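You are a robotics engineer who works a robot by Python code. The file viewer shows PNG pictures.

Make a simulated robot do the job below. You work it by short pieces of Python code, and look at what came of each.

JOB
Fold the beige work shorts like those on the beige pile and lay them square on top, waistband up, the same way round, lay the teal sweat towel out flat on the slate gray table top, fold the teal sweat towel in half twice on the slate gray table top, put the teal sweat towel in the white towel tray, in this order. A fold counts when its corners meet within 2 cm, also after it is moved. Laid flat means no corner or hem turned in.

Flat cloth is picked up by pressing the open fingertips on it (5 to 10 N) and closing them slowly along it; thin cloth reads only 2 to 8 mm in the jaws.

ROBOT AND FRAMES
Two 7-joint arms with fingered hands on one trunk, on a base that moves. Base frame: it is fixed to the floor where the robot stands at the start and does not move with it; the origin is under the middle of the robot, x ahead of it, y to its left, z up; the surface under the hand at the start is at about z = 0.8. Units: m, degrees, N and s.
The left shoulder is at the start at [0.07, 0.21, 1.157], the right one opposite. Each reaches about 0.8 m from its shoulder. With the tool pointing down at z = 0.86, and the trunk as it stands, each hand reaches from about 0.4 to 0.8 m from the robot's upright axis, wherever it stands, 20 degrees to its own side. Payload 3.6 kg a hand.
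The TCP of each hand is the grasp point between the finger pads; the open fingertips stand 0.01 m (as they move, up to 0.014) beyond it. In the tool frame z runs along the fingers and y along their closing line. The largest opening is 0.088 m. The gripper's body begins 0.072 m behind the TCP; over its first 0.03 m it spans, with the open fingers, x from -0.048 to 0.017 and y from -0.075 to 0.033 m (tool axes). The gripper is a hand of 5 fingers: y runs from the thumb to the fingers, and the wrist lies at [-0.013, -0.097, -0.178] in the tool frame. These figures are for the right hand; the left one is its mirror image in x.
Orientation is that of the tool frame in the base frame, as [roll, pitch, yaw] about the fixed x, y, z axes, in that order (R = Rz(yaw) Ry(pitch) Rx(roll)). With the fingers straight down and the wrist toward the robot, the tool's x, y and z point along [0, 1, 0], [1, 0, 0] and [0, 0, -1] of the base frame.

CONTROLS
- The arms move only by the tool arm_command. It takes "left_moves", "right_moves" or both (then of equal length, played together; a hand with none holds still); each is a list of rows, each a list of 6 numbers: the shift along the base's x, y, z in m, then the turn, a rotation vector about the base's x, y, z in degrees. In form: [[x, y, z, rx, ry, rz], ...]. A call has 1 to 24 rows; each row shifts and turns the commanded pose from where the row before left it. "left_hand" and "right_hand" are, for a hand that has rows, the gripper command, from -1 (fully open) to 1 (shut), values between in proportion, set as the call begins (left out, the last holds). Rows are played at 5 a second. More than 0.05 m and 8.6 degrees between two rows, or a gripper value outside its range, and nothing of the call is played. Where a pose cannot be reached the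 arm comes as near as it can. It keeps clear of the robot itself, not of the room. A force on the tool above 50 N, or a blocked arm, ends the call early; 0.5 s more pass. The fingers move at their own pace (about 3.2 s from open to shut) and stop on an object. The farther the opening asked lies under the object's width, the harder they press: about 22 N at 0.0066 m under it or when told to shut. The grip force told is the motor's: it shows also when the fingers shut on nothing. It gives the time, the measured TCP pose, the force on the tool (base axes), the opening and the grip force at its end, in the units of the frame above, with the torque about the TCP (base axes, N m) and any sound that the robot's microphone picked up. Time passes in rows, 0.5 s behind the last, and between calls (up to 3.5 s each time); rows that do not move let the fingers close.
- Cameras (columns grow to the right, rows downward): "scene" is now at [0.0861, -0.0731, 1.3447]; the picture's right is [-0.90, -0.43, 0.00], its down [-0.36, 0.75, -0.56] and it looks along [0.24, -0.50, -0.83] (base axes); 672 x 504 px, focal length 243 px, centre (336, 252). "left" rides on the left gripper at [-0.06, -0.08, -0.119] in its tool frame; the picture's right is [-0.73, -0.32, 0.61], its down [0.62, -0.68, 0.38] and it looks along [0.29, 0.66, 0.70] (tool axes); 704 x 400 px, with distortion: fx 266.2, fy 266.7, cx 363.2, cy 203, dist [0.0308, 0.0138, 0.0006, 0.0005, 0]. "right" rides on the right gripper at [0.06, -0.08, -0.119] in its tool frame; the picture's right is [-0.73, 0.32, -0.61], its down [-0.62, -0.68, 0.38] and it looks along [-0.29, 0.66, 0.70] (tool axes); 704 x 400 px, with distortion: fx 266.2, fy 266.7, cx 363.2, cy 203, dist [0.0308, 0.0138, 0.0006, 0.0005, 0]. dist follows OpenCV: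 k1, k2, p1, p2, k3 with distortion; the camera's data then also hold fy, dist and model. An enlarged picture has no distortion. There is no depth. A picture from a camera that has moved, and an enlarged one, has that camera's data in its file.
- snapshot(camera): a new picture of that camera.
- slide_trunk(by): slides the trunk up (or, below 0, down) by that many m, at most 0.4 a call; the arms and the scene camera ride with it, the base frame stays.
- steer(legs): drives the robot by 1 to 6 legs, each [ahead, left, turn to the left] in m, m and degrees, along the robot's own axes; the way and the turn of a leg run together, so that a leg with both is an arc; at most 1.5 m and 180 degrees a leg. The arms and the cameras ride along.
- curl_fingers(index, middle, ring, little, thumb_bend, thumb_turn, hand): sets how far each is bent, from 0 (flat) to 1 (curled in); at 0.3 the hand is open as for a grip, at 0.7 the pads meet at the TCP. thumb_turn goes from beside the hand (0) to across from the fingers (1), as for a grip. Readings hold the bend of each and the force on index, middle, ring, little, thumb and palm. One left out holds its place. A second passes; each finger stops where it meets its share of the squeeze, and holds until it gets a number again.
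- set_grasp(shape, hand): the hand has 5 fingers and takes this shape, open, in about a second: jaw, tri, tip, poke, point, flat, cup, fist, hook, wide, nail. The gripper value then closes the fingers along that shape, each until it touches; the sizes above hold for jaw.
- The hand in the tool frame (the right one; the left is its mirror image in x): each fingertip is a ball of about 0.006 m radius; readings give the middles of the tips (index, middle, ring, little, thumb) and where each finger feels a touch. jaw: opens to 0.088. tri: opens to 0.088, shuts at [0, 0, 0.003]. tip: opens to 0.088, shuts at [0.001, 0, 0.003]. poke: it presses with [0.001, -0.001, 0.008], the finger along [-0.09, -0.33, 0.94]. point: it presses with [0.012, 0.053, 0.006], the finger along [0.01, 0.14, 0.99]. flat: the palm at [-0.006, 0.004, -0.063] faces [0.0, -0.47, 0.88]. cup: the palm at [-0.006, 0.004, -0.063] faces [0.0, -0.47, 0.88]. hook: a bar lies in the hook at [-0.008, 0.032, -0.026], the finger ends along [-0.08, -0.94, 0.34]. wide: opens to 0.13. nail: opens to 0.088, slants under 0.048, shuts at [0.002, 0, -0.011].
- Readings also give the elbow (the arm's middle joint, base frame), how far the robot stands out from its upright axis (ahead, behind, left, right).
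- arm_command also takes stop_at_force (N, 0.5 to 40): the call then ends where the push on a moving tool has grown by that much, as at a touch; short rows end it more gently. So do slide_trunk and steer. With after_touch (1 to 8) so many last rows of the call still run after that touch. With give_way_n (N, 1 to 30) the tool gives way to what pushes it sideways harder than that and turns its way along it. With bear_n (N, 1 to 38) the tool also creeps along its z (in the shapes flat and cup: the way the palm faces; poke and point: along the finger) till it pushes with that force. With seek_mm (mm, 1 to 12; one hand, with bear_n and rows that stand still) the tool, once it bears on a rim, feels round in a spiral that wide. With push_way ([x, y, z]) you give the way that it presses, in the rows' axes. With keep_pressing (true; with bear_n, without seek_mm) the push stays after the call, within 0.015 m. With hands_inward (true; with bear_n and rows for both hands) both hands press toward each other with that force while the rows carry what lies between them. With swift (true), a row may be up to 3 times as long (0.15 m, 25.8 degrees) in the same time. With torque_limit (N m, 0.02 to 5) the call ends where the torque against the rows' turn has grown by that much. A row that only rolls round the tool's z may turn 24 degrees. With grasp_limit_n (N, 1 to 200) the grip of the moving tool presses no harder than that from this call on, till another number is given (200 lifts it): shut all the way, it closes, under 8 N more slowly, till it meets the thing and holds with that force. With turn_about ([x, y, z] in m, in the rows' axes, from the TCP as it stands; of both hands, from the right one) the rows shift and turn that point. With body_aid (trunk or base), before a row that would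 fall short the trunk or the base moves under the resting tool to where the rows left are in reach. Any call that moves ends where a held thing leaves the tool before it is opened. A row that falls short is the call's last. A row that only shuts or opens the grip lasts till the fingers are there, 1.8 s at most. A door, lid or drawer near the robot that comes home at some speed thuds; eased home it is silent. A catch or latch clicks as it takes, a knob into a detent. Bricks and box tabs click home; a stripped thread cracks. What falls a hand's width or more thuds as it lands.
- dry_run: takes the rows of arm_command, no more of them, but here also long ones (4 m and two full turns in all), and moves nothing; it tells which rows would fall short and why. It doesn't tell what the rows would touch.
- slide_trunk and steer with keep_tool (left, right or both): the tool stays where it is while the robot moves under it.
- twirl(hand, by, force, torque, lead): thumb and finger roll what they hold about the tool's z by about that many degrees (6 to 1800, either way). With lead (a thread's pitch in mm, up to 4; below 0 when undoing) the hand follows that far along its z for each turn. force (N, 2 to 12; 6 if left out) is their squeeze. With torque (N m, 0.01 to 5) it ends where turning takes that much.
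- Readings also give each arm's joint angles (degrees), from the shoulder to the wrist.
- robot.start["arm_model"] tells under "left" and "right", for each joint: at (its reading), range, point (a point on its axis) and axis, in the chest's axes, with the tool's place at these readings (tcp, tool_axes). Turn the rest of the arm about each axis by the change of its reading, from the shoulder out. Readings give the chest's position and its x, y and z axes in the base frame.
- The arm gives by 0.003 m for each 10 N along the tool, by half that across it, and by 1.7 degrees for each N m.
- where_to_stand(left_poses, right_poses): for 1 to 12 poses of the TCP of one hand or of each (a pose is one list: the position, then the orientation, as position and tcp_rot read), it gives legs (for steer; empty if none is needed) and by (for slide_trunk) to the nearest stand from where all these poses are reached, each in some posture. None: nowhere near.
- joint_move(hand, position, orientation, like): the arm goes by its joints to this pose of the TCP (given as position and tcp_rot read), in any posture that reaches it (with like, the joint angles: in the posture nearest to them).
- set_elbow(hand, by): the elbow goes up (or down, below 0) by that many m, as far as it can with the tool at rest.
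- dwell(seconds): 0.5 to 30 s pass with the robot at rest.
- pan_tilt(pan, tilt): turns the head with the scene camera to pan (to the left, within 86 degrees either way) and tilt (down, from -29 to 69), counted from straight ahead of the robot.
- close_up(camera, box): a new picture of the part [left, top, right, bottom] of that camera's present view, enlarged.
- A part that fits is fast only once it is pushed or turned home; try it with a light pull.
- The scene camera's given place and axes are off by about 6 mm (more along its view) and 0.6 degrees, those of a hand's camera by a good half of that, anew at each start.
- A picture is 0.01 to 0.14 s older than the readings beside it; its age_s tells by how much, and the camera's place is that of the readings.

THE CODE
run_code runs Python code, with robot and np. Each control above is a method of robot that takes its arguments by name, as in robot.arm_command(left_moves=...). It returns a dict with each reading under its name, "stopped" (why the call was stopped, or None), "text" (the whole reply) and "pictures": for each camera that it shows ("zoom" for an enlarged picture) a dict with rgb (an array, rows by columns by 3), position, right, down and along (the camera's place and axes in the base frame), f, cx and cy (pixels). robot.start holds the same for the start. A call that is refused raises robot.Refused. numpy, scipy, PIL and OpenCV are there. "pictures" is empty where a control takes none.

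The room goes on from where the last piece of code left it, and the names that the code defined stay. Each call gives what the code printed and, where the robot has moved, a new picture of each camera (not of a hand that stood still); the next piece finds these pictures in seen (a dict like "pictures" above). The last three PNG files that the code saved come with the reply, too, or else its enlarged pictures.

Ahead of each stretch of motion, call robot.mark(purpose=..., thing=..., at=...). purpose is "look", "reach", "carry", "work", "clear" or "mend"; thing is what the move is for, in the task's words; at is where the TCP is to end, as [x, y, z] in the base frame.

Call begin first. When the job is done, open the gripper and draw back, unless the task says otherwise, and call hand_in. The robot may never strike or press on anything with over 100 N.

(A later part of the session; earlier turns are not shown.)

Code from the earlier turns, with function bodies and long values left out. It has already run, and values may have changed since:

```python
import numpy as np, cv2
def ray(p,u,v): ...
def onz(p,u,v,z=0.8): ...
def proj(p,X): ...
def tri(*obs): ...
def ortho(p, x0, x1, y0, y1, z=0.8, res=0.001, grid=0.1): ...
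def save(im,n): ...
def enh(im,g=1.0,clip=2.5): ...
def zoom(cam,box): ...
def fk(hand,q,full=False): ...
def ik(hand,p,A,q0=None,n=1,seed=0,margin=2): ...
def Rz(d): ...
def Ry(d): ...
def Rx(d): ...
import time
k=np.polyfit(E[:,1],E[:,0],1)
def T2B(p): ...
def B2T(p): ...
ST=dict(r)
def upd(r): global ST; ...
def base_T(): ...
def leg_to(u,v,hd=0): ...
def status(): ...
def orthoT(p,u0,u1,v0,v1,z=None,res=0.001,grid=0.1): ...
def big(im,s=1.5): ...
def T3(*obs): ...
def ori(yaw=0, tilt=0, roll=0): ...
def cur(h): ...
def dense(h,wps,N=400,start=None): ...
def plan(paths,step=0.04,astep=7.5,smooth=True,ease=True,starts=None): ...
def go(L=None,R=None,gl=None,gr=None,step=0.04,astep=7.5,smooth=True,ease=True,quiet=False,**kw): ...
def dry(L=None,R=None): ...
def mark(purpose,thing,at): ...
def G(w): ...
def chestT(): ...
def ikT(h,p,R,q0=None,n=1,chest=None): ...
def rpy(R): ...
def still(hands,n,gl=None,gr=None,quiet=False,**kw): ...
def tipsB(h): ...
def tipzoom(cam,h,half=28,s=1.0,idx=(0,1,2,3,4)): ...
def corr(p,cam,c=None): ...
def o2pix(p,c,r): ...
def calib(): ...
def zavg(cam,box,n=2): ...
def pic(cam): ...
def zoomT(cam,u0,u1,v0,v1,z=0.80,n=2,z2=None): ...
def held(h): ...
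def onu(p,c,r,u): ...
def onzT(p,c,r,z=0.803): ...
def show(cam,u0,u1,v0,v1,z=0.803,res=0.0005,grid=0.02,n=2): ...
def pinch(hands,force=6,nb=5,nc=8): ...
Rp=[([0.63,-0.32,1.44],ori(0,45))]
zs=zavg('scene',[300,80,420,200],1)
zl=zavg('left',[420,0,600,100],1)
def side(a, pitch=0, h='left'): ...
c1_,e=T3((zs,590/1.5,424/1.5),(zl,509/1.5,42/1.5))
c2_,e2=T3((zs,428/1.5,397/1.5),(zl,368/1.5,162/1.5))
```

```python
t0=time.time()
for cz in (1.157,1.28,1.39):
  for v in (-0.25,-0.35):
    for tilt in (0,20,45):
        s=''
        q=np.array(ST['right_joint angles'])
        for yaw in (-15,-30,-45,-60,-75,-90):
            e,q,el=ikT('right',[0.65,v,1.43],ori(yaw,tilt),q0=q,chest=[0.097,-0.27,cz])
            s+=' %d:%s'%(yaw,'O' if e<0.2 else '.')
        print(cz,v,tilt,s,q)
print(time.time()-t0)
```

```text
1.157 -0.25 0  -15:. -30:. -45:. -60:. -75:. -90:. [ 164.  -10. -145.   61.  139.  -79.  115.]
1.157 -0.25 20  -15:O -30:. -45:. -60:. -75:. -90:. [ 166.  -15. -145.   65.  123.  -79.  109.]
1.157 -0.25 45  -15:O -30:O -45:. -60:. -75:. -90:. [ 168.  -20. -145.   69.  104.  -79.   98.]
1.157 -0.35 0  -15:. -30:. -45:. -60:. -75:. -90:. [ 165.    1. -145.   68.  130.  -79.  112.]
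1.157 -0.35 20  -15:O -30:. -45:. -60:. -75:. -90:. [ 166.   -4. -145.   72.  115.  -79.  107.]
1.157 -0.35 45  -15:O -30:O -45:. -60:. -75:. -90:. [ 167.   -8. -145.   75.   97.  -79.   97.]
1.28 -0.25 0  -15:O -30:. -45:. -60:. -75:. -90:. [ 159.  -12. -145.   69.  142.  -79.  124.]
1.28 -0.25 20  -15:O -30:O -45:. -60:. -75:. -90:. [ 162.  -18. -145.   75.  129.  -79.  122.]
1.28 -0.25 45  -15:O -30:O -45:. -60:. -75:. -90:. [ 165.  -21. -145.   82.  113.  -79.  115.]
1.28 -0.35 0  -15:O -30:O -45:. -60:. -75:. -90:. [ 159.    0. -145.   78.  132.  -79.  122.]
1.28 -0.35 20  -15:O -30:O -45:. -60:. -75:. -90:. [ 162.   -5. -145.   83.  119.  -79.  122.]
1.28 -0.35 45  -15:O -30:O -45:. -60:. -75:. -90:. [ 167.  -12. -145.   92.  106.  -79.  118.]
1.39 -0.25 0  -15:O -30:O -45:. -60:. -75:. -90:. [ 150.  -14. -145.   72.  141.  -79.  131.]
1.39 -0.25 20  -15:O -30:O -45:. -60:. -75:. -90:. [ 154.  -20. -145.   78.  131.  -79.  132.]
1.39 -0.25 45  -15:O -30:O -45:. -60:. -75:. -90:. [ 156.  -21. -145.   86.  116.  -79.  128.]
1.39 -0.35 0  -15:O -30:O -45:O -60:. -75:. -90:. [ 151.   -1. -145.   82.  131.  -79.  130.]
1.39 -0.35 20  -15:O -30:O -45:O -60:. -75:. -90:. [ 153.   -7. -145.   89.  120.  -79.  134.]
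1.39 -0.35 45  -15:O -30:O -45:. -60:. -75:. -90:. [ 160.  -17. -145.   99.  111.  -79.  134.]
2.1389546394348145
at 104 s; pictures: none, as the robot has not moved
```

```python
def twist(R):
    x=R[:,0]; z=R[:,2]; d=np.array([0,0,-1.]); xp=x-(x@d)/(1+z@d)*(z+d); return np.degrees(np.arctan2(xp[1],xp[0]))
for pitch in (0,15):
  for yw in (0,15):
    q=np.array(ST['right_joint angles'])
    for ph in (30,60,90,120,140):
        R_=Rz(yw)@Ry(pitch)@Rx(ph)@ori(0,50)
        e,q,el=ikT('right',[0.66,-0.30,1.44],R_,q0=q)
        print(pitch,yw,ph,round(twist(R_)),e,q,el)
```

```text
0 0 30 76 0.0 [136.  26. -90.  93.  52. -74. 102.] [ 0.37 -0.59  1.37]
0 0 60 60 0.0 [129.  29. -82.  98.  45. -77. 130.] [ 0.38 -0.6   1.34]
0 0 90 40 0.0 [124.  29. -79. 102.  40. -79. 161.] [ 0.4  -0.6   1.32]
0 0 120 12 3.09 [ 99.  24. -52. 103.  24. -79. 170.] [ 0.45 -0.58  1.22]
0 0 140 -14 2.65 [ 70. -21. -13. 104. -22. -79. 147.] [ 0.44 -0.36  1.09]
0 15 30 91 0.0 [137.  33. -92.  94.  60. -55.  95.] [ 0.35 -0.62  1.36]
0 15 60 75 0.0 [125.  35. -79.  98.  53. -60. 121.] [ 0.38 -0.63  1.32]
0 15 90 55 0.0 [111.  33. -64. 102.  43. -67. 146.] [ 0.41 -0.63  1.27]
0 15 120 27 0.0 [ 96.  25. -47. 105.  32. -76. 167.] [ 0.45 -0.59  1.21]
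0 15 140 1 1.41 [ 82.  11. -29. 106.  20. -79. 170.] [ 0.47 -0.53  1.14]
15 0 30 73 0.0 [140.  21. -90.  79.  71. -77.  90.] [ 0.36 -0.56  1.38]
15 0 60 54 0.0 [136.  25. -87.  86.  67. -78. 122.] [ 0.37 -0.58  1.37]
15 0 90 31 0.0 [133.  27. -84.  91.  63. -79. 155.] [ 0.37 -0.59  1.36]
15 0 120 1 3.88 [122.  27. -71.  90.  58. -79. 170.] [ 0.4  -0.59  1.32]
15 0 140 -24 7.81 [ 90.  16. -37.  97.  27. -79. 170.] [ 0.47 -0.55  1.18]
15 15 30 88 0.0 [138.  27. -90.  80.  81. -63.  77.] [ 0.36 -0.59  1.37]
15 15 60 69 0.0 [134.  31. -85.  86.  76. -64. 109.] [ 0.37 -0.61  1.35]
15 15 90 46 0.0 [124.  32. -73.  91.  66. -70. 140.] [ 0.39 -0.62  1.32]
15 15 120 16 0.0 [114.  29. -61.  96.  56. -78. 170.] [ 0.42 -0.6   1.28]
15 15 140 -9 4.01 [ 98.  22. -41.  95.  48. -79. 170.] [ 0.45 -0.58  1.22]
at 104 s; pictures: none, as the robot has not moved
```

```python
zs=zoomT('scene',0.55,0.88,-0.14,0.28); save(big(enh(zs['rgb']),1.8),'a.png')
save(enh(orthoT(zs,0.55,0.88,-0.14,0.28,z=0.805,res=0.0005,grid=0.05)),'b.png')
zl=zavg('left',[330,310,490,400]); save(big(enh(zl['rgb']),1.3),'c.png')
```

```text
at 109 s; pictures: a.png, b.png, c.png
```

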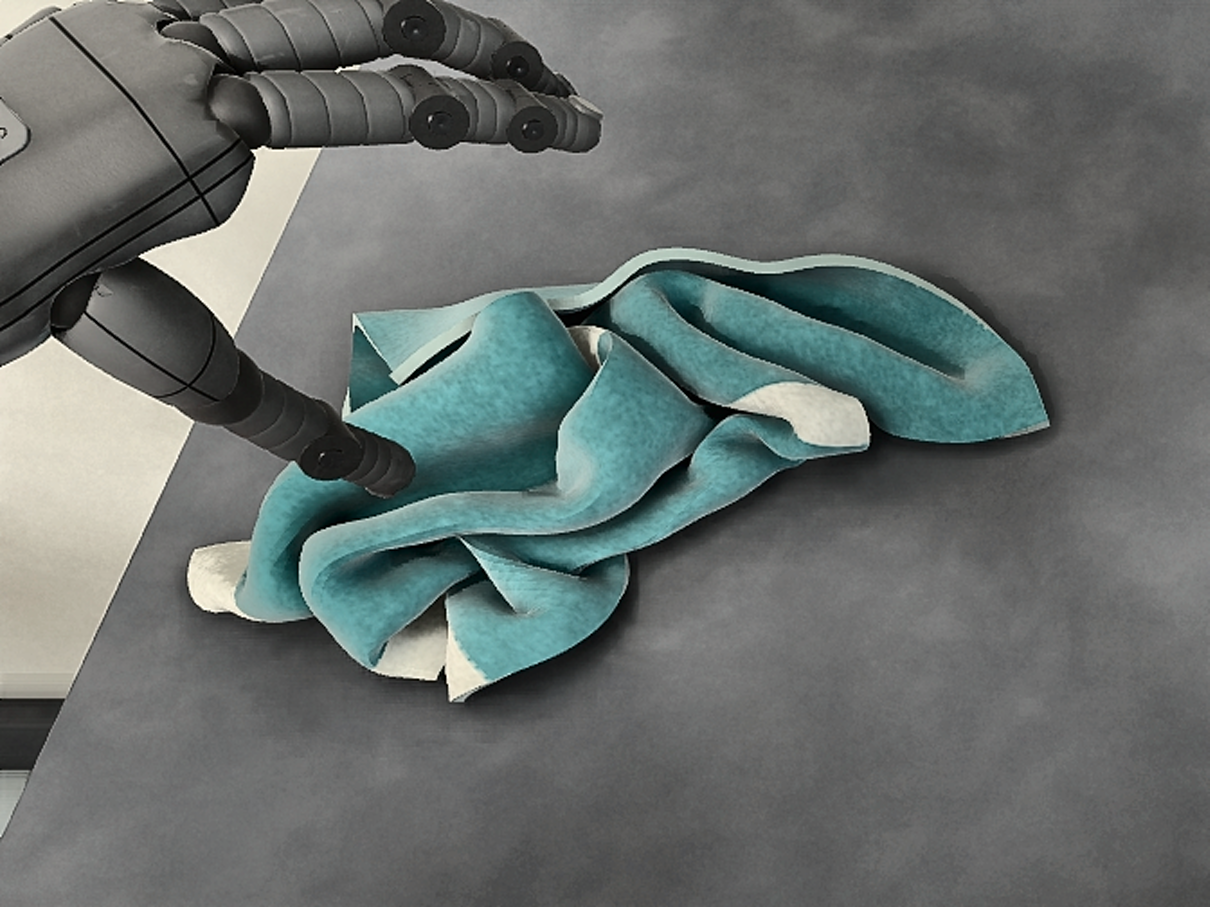

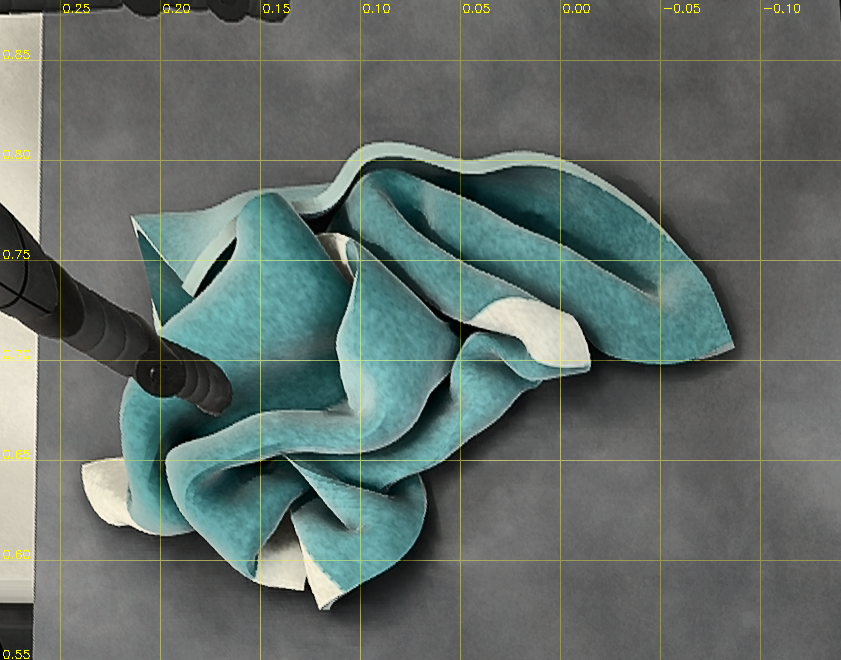

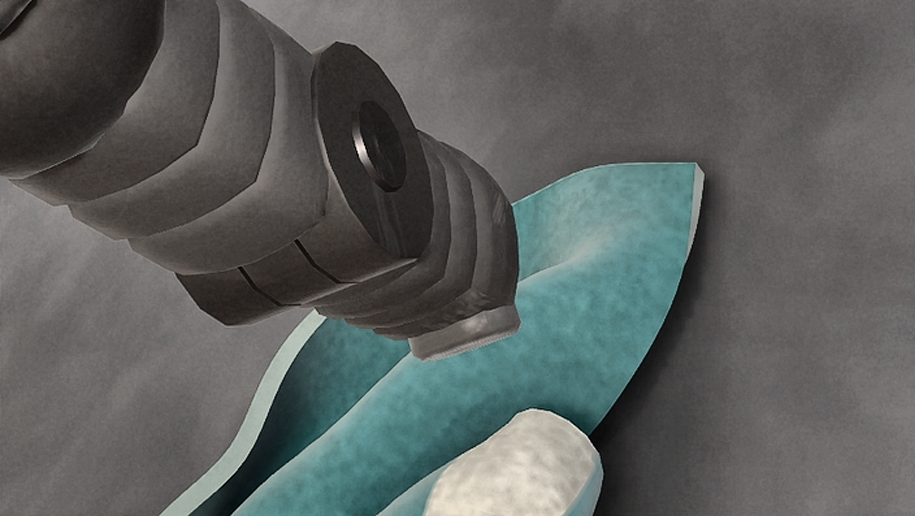

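```python
pl=[0.712,-0.066]
mark('reach','teal sweat towel',pl+[0.813])
r=go(L=[([0.66,-0.05,0.93],ori(-20,15)),([0.708,-0.066,0.85],ori(-10,5)),(pl+[0.817],ori(-10,5))],gl=G(0.04),step=0.03,quiet=True)
r=pinch('l')
```

```text
["left joints allow a turn about the tool's z of: [20.0, -110.0]"]
["left joints allow a turn about the tool's z of: [20.0, -110.0]"]
pressed [('l', array([ 0.7119, -0.0668,  0.812 ]), [-0.3, 0.5, 7.9])]
["left joints allow a turn about the tool's z of: [20.0, -110.0]"]
left [ 0.7127 -0.0666  0.8128] [0.2, 0.0, 5.4] gap 0.0127/0.0120 grip 22.5
at 118 s; pictures: scene, left
```

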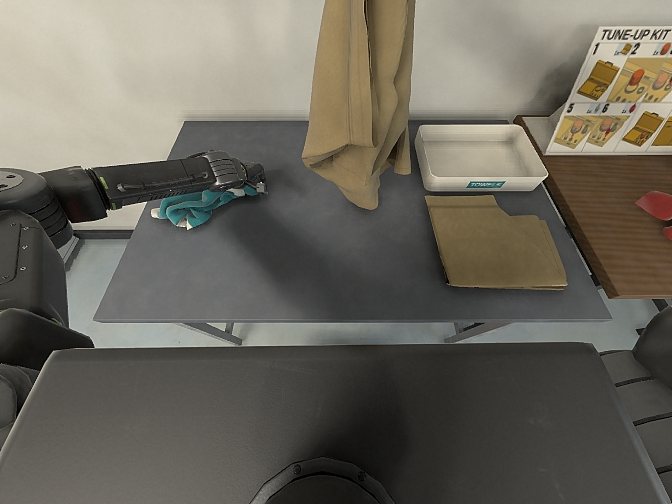

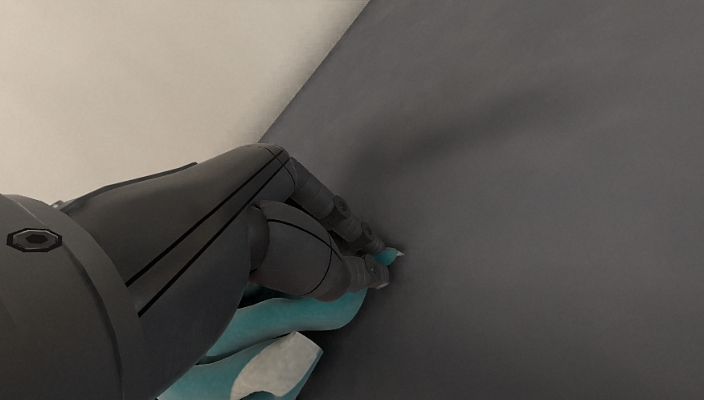

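```python
Lp=[([0.66,-0.02,0.94],ori(-25,5)),([0.54,0.10,0.94],ori(-50,5)),([0.42,0.17,0.85],ori(-60,3))]
r=dry(Lp)
mark('carry','teal sweat towel',Lp[-1][0])
r=go(Lp,step=0.035); print(held('left'))
zs=zoomT('scene',0.34,0.88,-0.14,0.28); save(big(enh(zs['rgb']),1.5),'a.png')
```

```text
every row is in reach
left fingertips at the last pose, as now bent (base frame): [[0.447, 0.039, 0.843], [0.459, 0.043, 0.843], [0.473, 0.048, 0.846], [0.485, 0.051, 0.857], [0.449, 0.053, 0.842]]
["left joints allow a turn about the tool's z of: [50.0, -40.0]"]
t 121.3 base T [ 0.097 -0.27   0.344] chest z 1.1598 stopped None
  left T [0.4188 0.1703 0.847 ] rot [177.0, 0.4, 13.3] F [0.5, -0.5, 0.6] w 0.0 g 21.8 ff [0.0, 0.0, 0.1, 0.0, 0.0, 0.0] q [97.8, 106.1, -121.4, 104.1, 125.2, -53.8, -81.9]
  right T [ 0.6308 -0.3196  1.4396] rot [135.2, 0.1, 73.4] F [2.2, -0.6, -0.9] w 0.0 g 22.1 ff [0.0, 0.1, 0.1, 0.0, 0.1, 0.0] q [149.2, 25.3, -100.2, 92.5, 67.7, -71.8, 72.6]
gap 0.0136/0.0104 grip 21.8
at 123 s; pictures: scene, left, a.png
```

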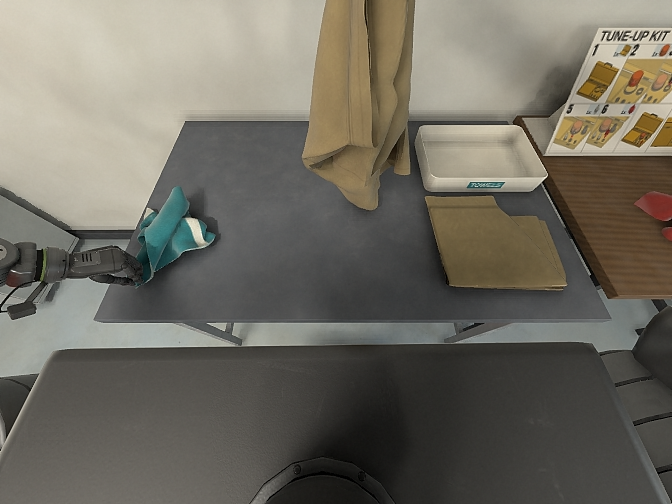

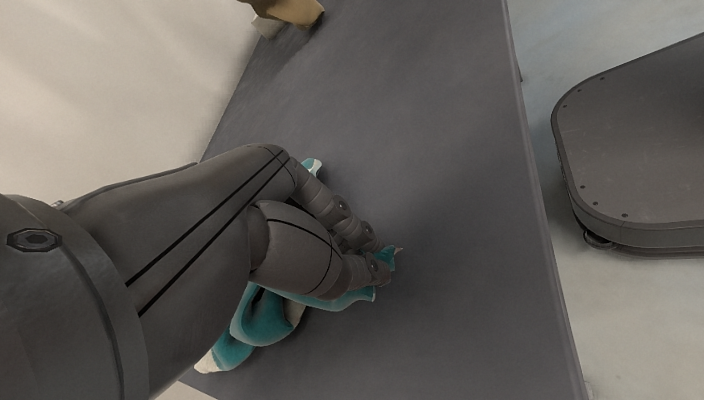

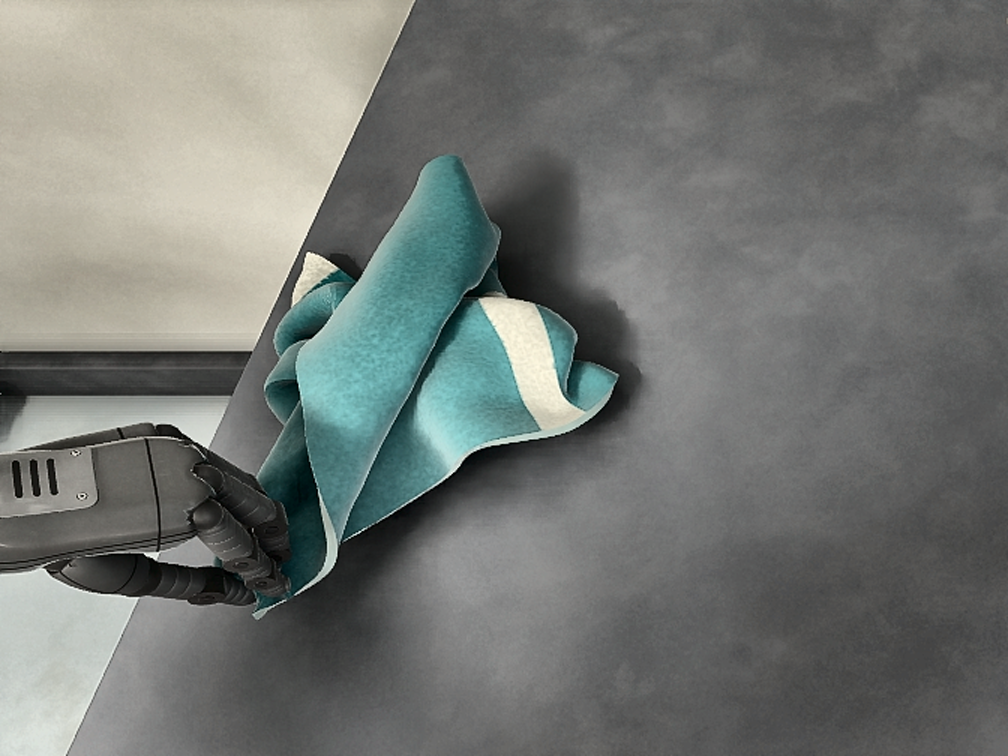

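```python
mark('clear','teal sweat towel',[0.42,0.17,0.85])
r=still('l',3,gl=G(0.05),quiet=True)
for pos in ([0.58,-0.30,1.10],[0.62,-0.22,1.10]):
  for roll in (50,70,90):
    q=np.array([100,50,-110,110,60,-30,30.]); s=''
    for yaw in (-90,-75,-60,-45,-30,-15):
        e,q,el=ikT('left',pos,ori(yaw,0,roll),q0=q); s+=' %d:%s'%(yaw,'O' if e<0.2 else '.')
        if yaw==-45: k=(q,el)
    print(pos,roll,s,k)
q=np.array(ST['right_joint angles'])
for ph in (30,60,75):
    R_=Rz(5)@Ry(10)@Rx(ph)@ori(0,45); print(ph,round(twist(R_)),ikT('right',[0.68,-0.26,1.44],R_,q0=q))
```

```text
["left joints allow a turn about the tool's z of: [50.0, -40.0]"]
[0.58, -0.3, 1.1] 50  -90:O -75:O -60:O -45:O -30:O -15:O (array([ 129.,    5., -111.,  115.,   62.,  -79.,   53.]), array([ 0.41, -0.06,  1.35]))
[0.58, -0.3, 1.1] 70  -90:O -75:O -60:O -45:O -30:. -15:. (array([ 142.,  -12., -125.,  115.,   61.,  -79.,   62.]), array([ 0.36, -0.14,  1.38]))
[0.58, -0.3, 1.1] 90  -90:O -75:O -60:O -45:O -30:. -15:. (array([ 22., -18., -53., 114., -64., -79., -53.]), array([ 0.29, -0.18,  0.9 ]))
[0.62, -0.22, 1.1] 50  -90:O -75:O -60:O -45:O -30:O -15:O (array([ 125.,   22., -113.,  119.,   54.,  -76.,   44.]), array([0.42, 0.03, 1.32]))
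[0.62, -0.22, 1.1] 70  -90:O -75:O -60:O -45:O -30:O -15:O (array([ 137.,    4., -130.,  122.,   47.,  -79.,   57.]), array([ 0.39, -0.06,  1.37]))
[0.62, -0.22, 1.1] 90  -90:O -75:O -60:O -45:O -30:O -15:. (array([ 28.,  -4., -45., 122., -49., -79., -53.]), array([ 0.33, -0.1 ,  0.9 ]))
30 80 (np.float64(0.0), array([138.,  17., -92.,  73.,  74., -67.,  86.]), array([ 0.37, -0.54,  1.38]))
60 64 (np.float64(0.0), array([132.,  22., -85.,  82.,  66., -67., 118.]), array([ 0.38, -0.57,  1.36]))
75 54 (np.float64(0.0), array([127.,  24., -80.,  86.,  60., -69., 134.]), array([ 0.4 , -0.58,  1.34]))
at 124 s; pictures: scene, left
```

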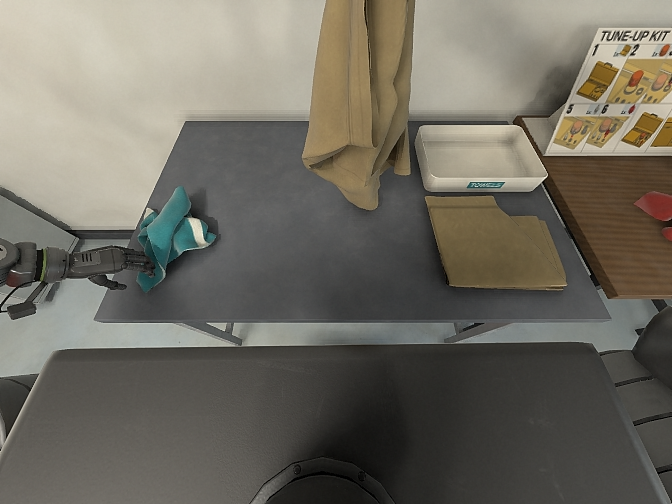

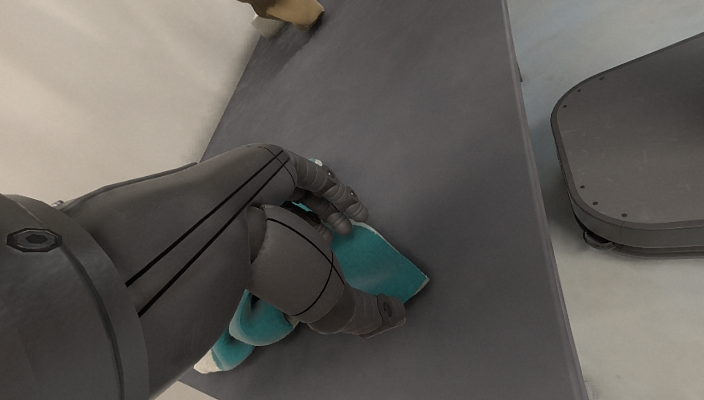

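```python
RR=Rz(5)@Ry(10)@Rx(70)@ori(0,45)
Lp=[([0.43,0.15,0.92],ori(-60,3,5)),([0.50,-0.08,1.07],ori(-55,0,35)),([0.53,-0.28,1.14],ori(-48,0,62))]
Rp=[([0.64,-0.31,1.44],Rz(1)@Ry(2)@Rx(12)@ori(0,45)),([0.68,-0.27,1.445],Rz(4)@Ry(7)@Rx(50)@ori(0,45)),([0.69,-0.25,1.445],RR)]
r=dry(Lp,Rp)
```

```text
left hand would fall short: row 6, 7, 8, 9, 10, 11, 12, 13 (row 6: joint 4 at its end (1 is at the shoulder); short by 0.006 m and 1.0 degrees; another posture of the arm reaches the last pose; with body_aid the robot looks for a place from which the rows are in reach)
left fingertips at the last pose, as now bent (base frame): [[0.441, -0.449, 1.134], [0.447, -0.446, 1.146], [0.451, -0.446, 1.16], [0.449, -0.448, 1.176], [0.416, -0.391, 1.138]]
right fingertips at the last pose, as now bent (base frame): [[0.593, -0.437, 1.449], [0.591, -0.441, 1.434], [0.582, -0.444, 1.424], [0.573, -0.454, 1.416], [0.586, -0.432, 1.441]]
at 124 s; pictures: scene
```

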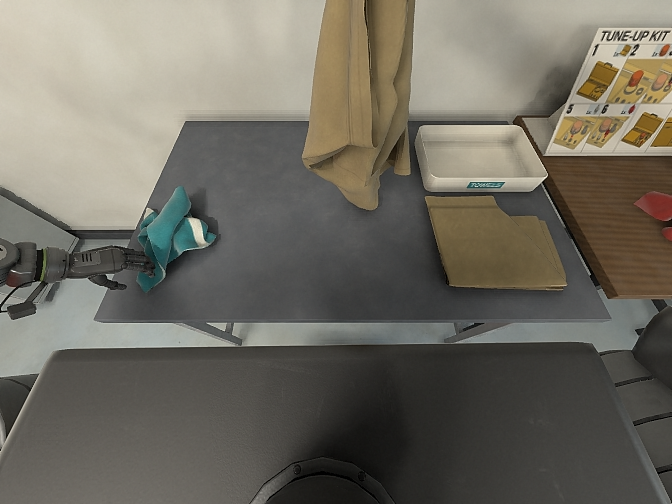

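```python
Lp=[([0.43,0.15,0.91],ori(-60,3,0)),([0.50,0.04,1.0],ori(-65,0,0)),([0.53,-0.06,1.05],ori(-68,0,5))]
r=dry(Lp,Rp)
if 'every row' in r['text']:
    mark('reach','beige work shorts',Lp[-1][0])
    r=go(Lp,Rp,step=0.035,astep=6,gl=G(0.075)); print(held('right'))
    robot.dwell(seconds=1.5)
    zs=zavg('scene',[240,0,460,200],1); save(big(enh(zs['rgb']),1.8),'a.png'); save(big(pic('left')['rgb']),'b.png')
```

```text
every row is in reach
left fingertips at the last pose, as now bent (base frame): [[0.489, -0.242, 1.046], [0.503, -0.241, 1.048], [0.517, -0.24, 1.052], [0.529, -0.24, 1.063], [0.488, -0.179, 1.047]]
right fingertips at the last pose, as now bent (base frame): [[0.593, -0.437, 1.449], [0.591, -0.441, 1.434], [0.582, -0.444, 1.424], [0.573, -0.454, 1.416], [0.586, -0.432, 1.441]]
["left joints allow a turn about the tool's z of: [70.0, -160.0]", "right joints allow a turn about the tool's z of: [50.0, -160.0]"]
t 128.0 base T [ 0.097 -0.27   0.344] chest z 1.1577 stopped None
  left T [ 0.5307 -0.0596  1.0502] rot [179.9, -5.1, 5.3] F [0.1, 0.4, 0.1] w 0.0759 g 0.0 ff [0.1, 0.0, 0.0, 0.0, 0.0, 0.1] q [106.8, 74.0, -94.7, 122.1, 108.6, -60.7, -22.9]
  right T [ 0.6903 -0.2503  1.4444] rot [161.6, -67.6, 53.2] F [1.4, 0.7, -0.5] w 0.0 g 21.6 ff [0.1, 0.0, 0.0, 0.0, 0.0, 0.0] q [134.0, 20.5, -89.2, 80.2, 66.4, -63.7, 130.0]
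gap 0.0085/0.0088 grip 21.6
at 130 s; pictures: scene, right, left, a.png, b.png
```

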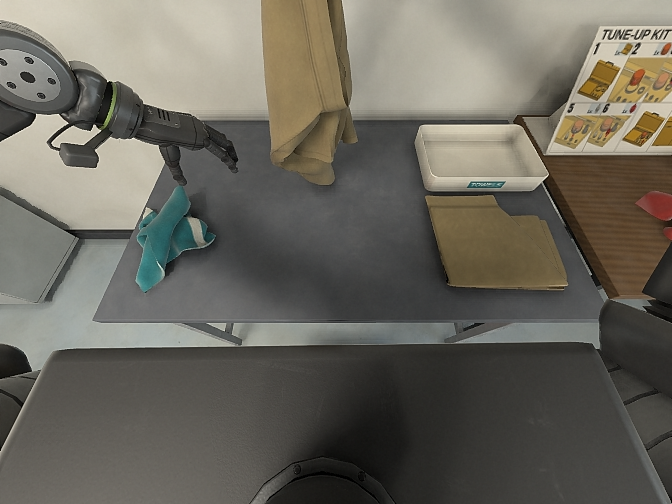

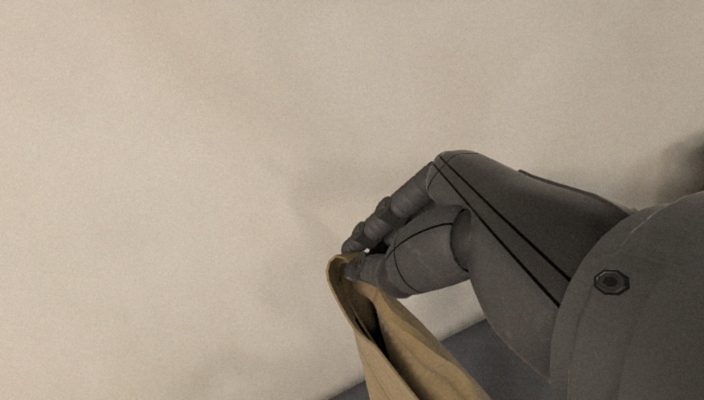

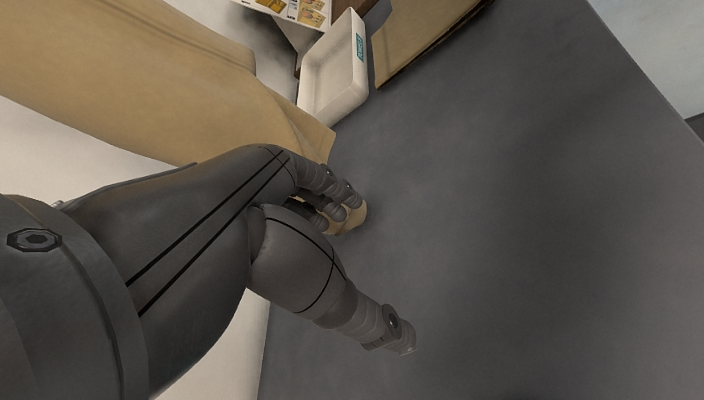

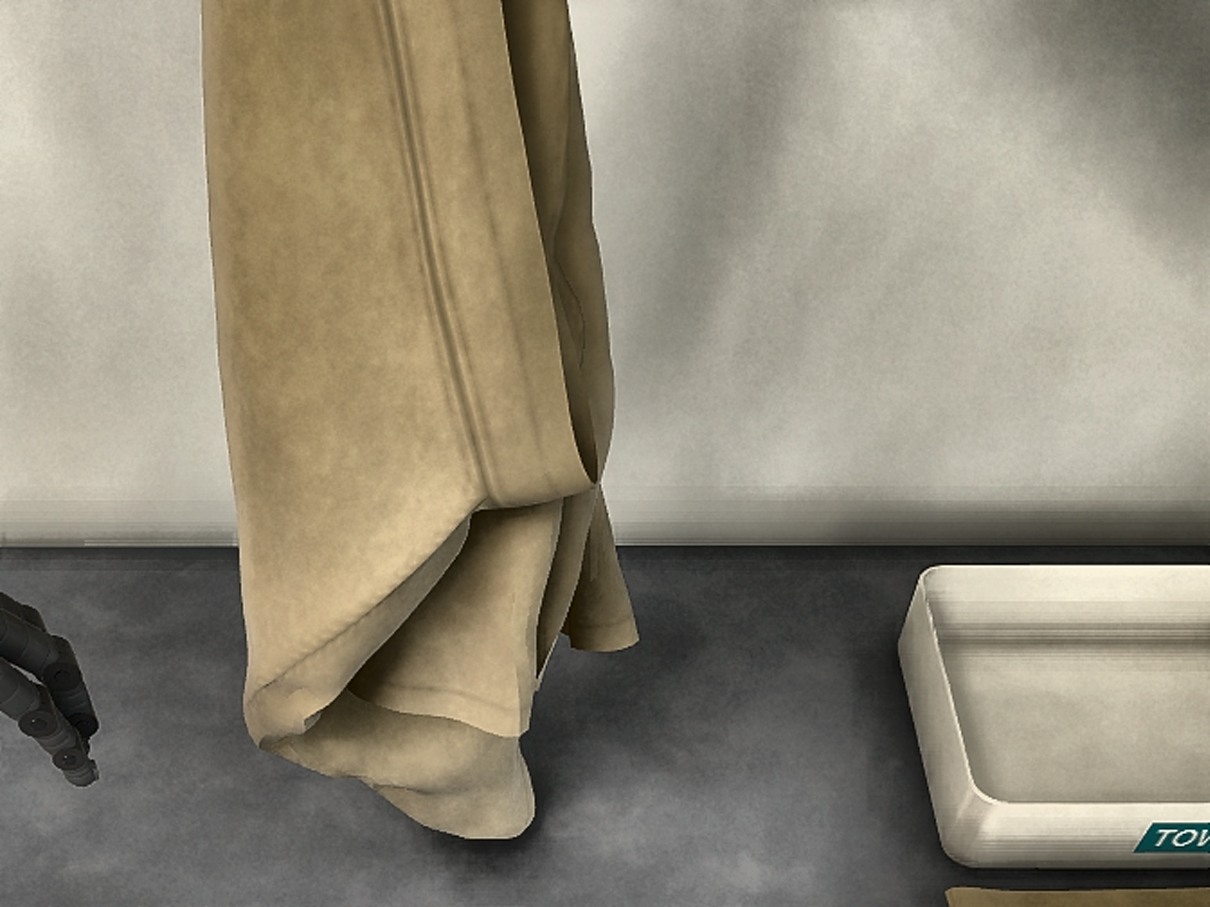

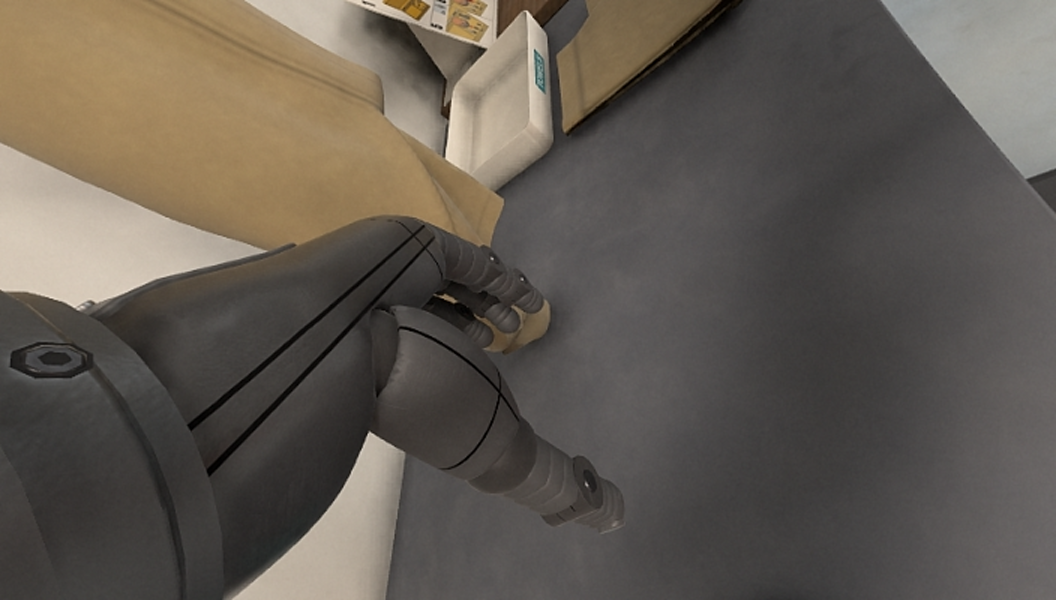

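```python
zs=zavg('scene',[270,50,380,190],1); zl=zavg('left',[170,0,350,150],1)
save(big(enh(zs['rgb']),1.5),'a.png'); save(big(enh(zl['rgb']),1.5),'b.png')
```

```text
at 130 s; pictures: a.png, b.png
```

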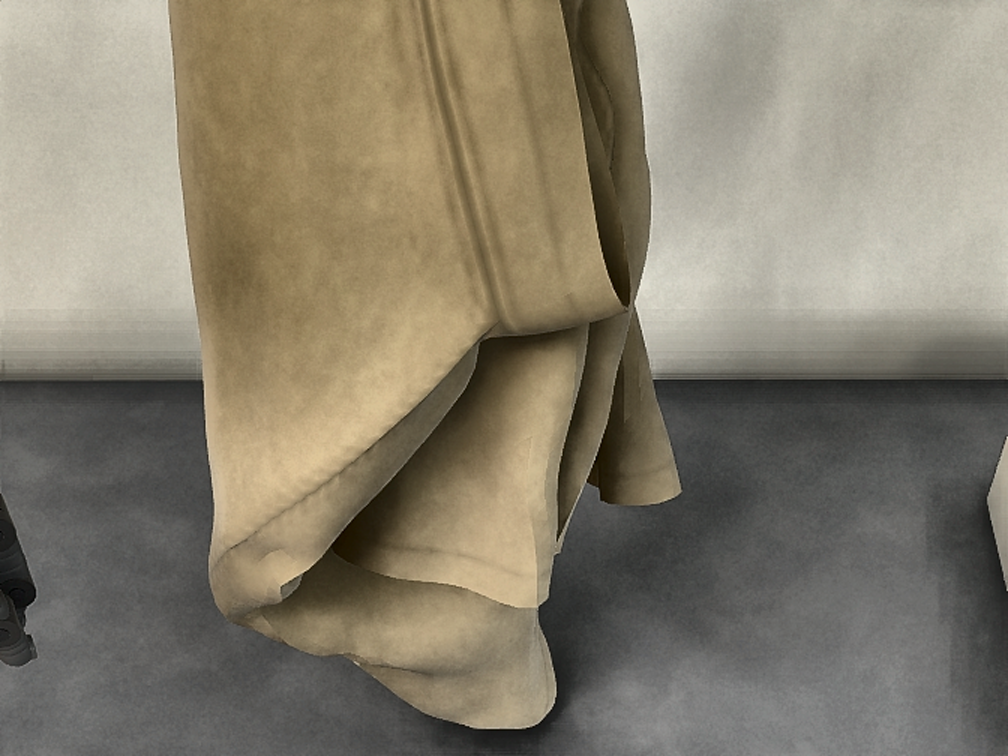

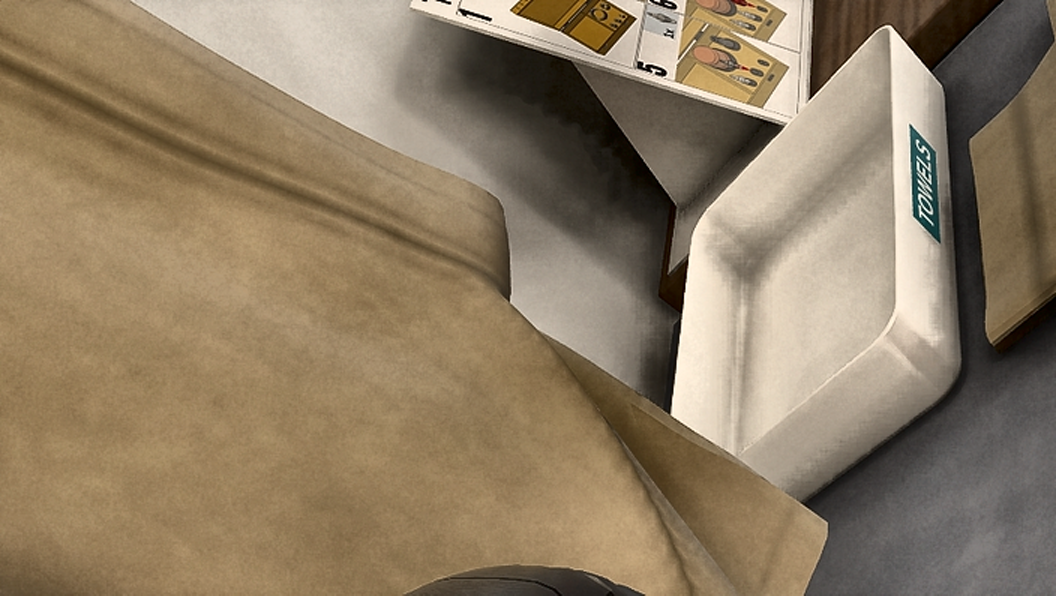

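```python
c1_,e=T3((zs,626/1.5,310/1.5),(zl,500/1.5,200/1.5)); c2_,e2=T3((zs,505/1.5,333/1.5),(zl,508/1.5,292/1.5)); print(c1_,e,c2_,e2,c1_-c2_)
print(T3((zs,535/1.5,607/1.5),(zl,828/1.5,524/1.5)))
for roll in (40,50,60,70):
    q=np.array(ST['left_joint angles']); s=''
    for yaw in (-60,-45,-30,-15,0,15):
        e,q,el=ikT('left',c1_+[0,0.015,0.02],ori(yaw,0,roll),q0=q); s+=' %d:%s'%(yaw,'O' if e<0.2 else '.')
        if yaw==-15: k=(q,el)
    print(roll,s,k)
```

```text
[ 0.6314 -0.3011  1.0998] [0.0003 0.0003] [ 0.6258 -0.2621  1.0953] [0.0009 0.0009] [ 0.0056 -0.039   0.0045]
(array([ 0.6351, -0.2695,  0.9764]), array([0.0001, 0.0001]))
40  -60:O -45:O -30:O -15:O 0:O 15:. (array([ 135.,   -5., -121.,   88.,   88.,  -79.,   57.]), array([ 0.39, -0.11,  1.36]))
50  -60:O -45:O -30:O -15:O 0:. 15:. (array([ 138.,  -13., -128.,   86.,   90.,  -79.,   55.]), array([ 0.38, -0.15,  1.36]))
60  -60:O -45:O -30:O -15:O 0:. 15:. (array([ 141.,  -21., -134.,   85.,   93.,  -79.,   52.]), array([ 0.36, -0.19,  1.36]))
70  -60:O -45:O -30:O -15:. 0:. 15:. (array([ 142.,  -21., -134.,   89.,   88.,  -79.,   51.]), array([ 0.36, -0.19,  1.36]))
at 130 s; pictures: none, as the robot has not moved
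```

```python
Rp=[([0.70,-0.25,1.445],Rz(0)@Ry(6)@Rx(45)@ori(0,45)),([0.71,-0.25,1.445],Rz(-8)@Ry(2)@Rx(15)@ori(0,45)),([0.71,-0.25,1.445],ori(-18,45))]
Lp=[([0.53,-0.18,1.08],ori(-68,0,12)),([0.54,-0.29,1.12],ori(-55,0,30)),([0.58,-0.33,1.14],ori(-32,0,52))]
r=dry(Lp,Rp)
```

```text
every row is in reach
left fingertips at the last pose, as now bent (base frame): [[0.488, -0.517, 1.134], [0.494, -0.511, 1.145], [0.5, -0.508, 1.158], [0.497, -0.51, 1.177], [0.433, -0.449, 1.138]]
right fingertips at the last pose, as now bent (base frame): [[0.613, -0.442, 1.445], [0.605, -0.456, 1.444], [0.593, -0.462, 1.444], [0.582, -0.469, 1.453], [0.603, -0.444, 1.439]]
at 130 s; pictures: scene
```

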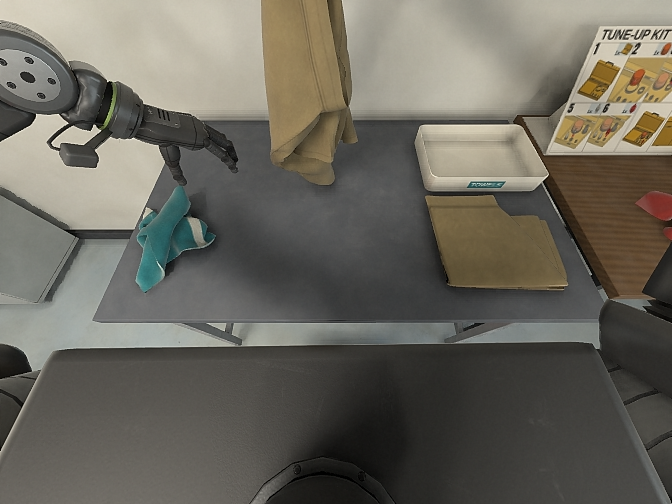

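```python
mark('reach','beige work shorts',Lp[-1][0])
r=go(Lp,Rp,step=0.03,astep=6,gl=G(0.065)); print(held('right'))
robot.dwell(seconds=1.5)
zs=zavg('scene',[240,0,460,200],1); save(big(enh(zs['rgb']),1.8),'a.png'); save(big(pic('left')['rgb']),'b.png')
```

```text
["left joints allow a turn about the tool's z of: [80.0, -10.0]", "right joints allow a turn about the tool's z of: [10.0, -80.0]"]
t 134.6 base T [ 0.097 -0.27   0.344] chest z 1.158 stopped None
  left T [ 0.5802 -0.3313  1.1401] rot [-179.7, -52.3, 41.0] F [-2.0, 0.7, 0.0] w 0.0648 g 0.0 ff [0.0, 0.0, 0.0, 0.0, 0.0, 0.1] q [140.1, -8.3, -114.3, 99.2, 80.7, -81.2, 53.0]
  right T [ 0.7101 -0.25    1.4454] rot [135.1, -0.2, 55.3] F [1.7, -1.1, -1.3] w 0.0 g 21.8 ff [0.1, 0.0, 0.0, 0.0, 0.0, 0.1] q [142.5, -6.4, -106.6, 50.0, 66.4, -78.6, 70.0]
gap 0.0080/0.0083 grip 21.8
at 137 s; pictures: scene, right, left, a.png, b.png
```

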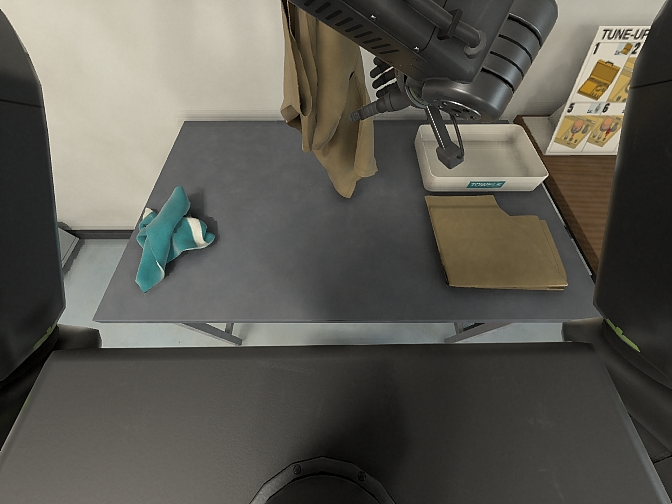

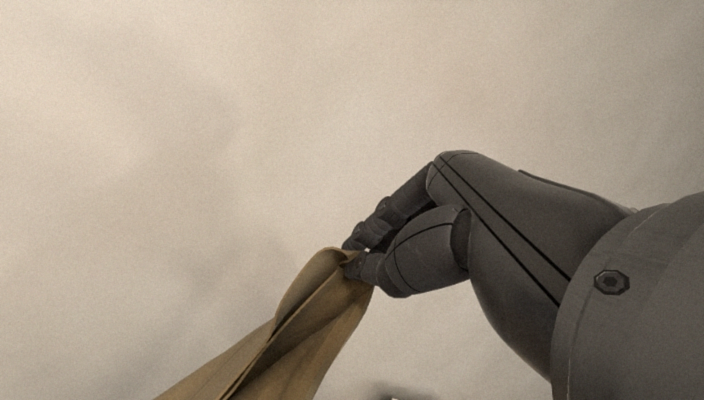

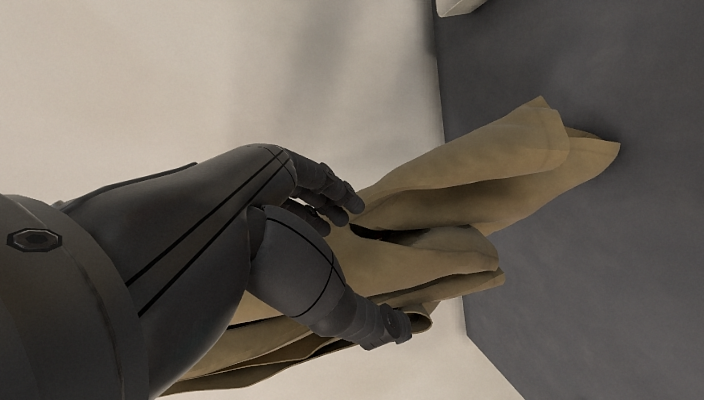

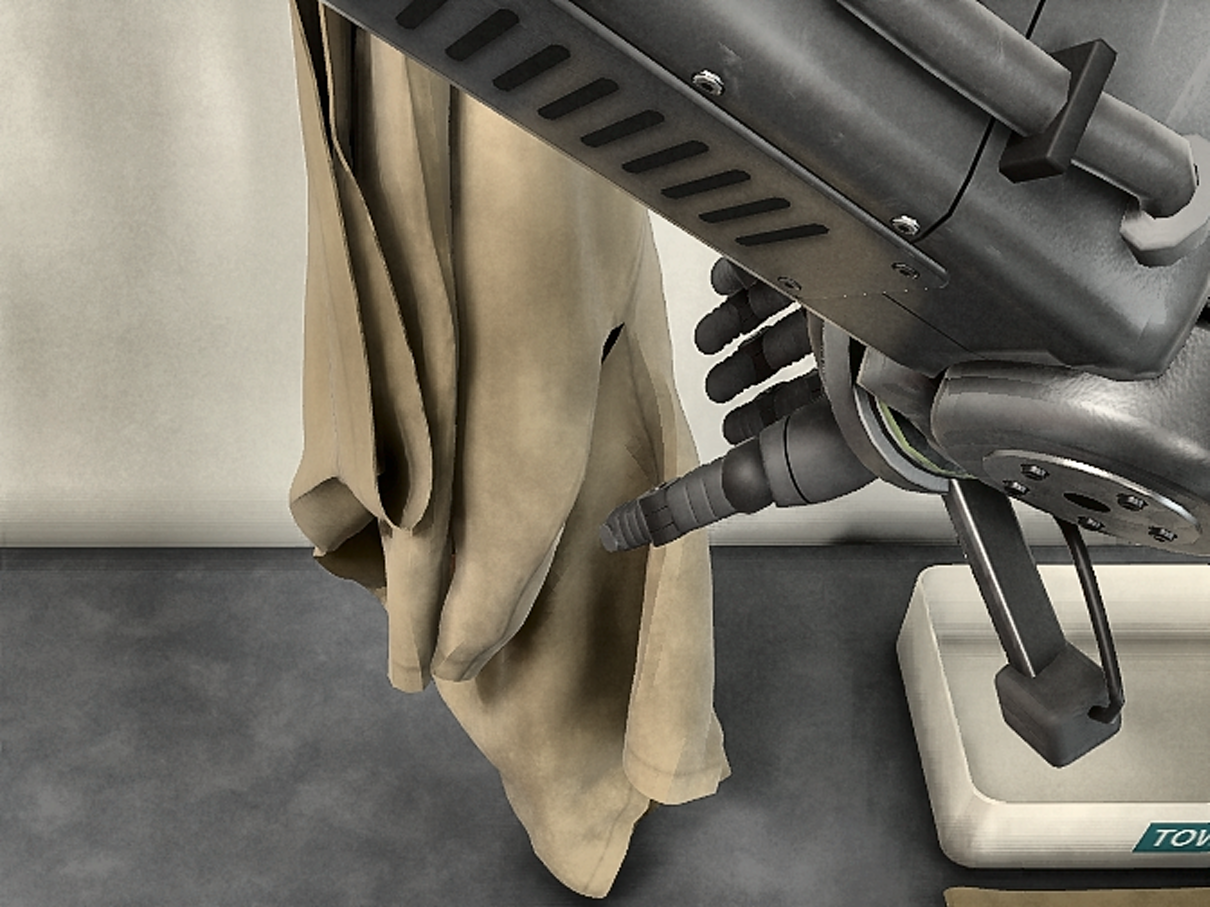

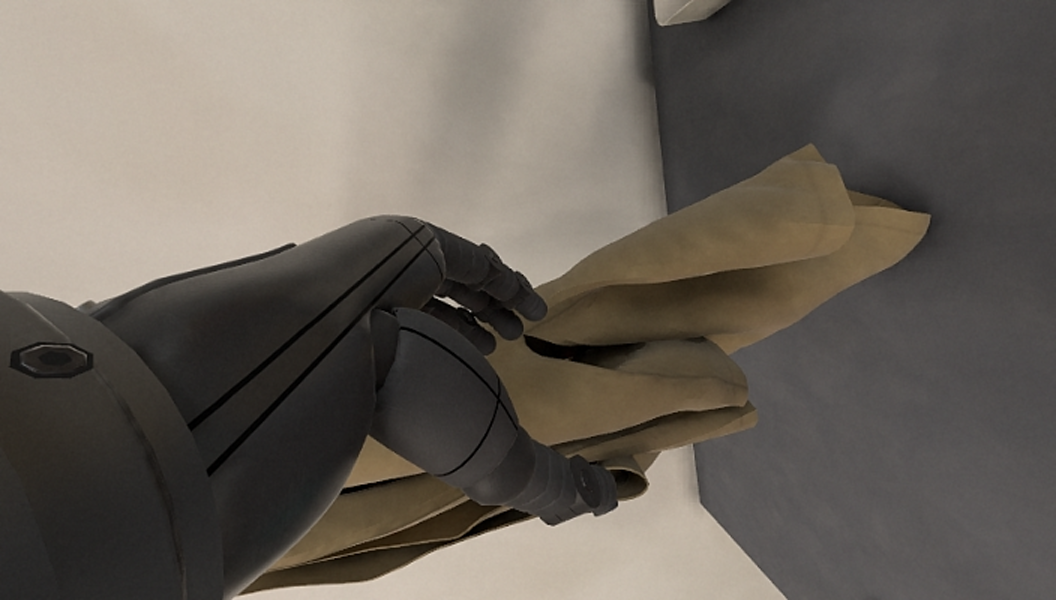

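```python
z0=zs
zs=zavg('scene',[260,40,360,160],1); zl=zavg('left',[340,250,520,370],1)
save(big(enh(zs['rgb']),1.5),'a.png'); save(big(enh(zl['rgb']),1.5),'b.png')
print(proj(zs,onz(z0,405/1.8,528/1.8,1.1))[0]*1.5)
```

```text
[[478.5238 481.4994]]
at 137 s; pictures: a.png, b.png
```

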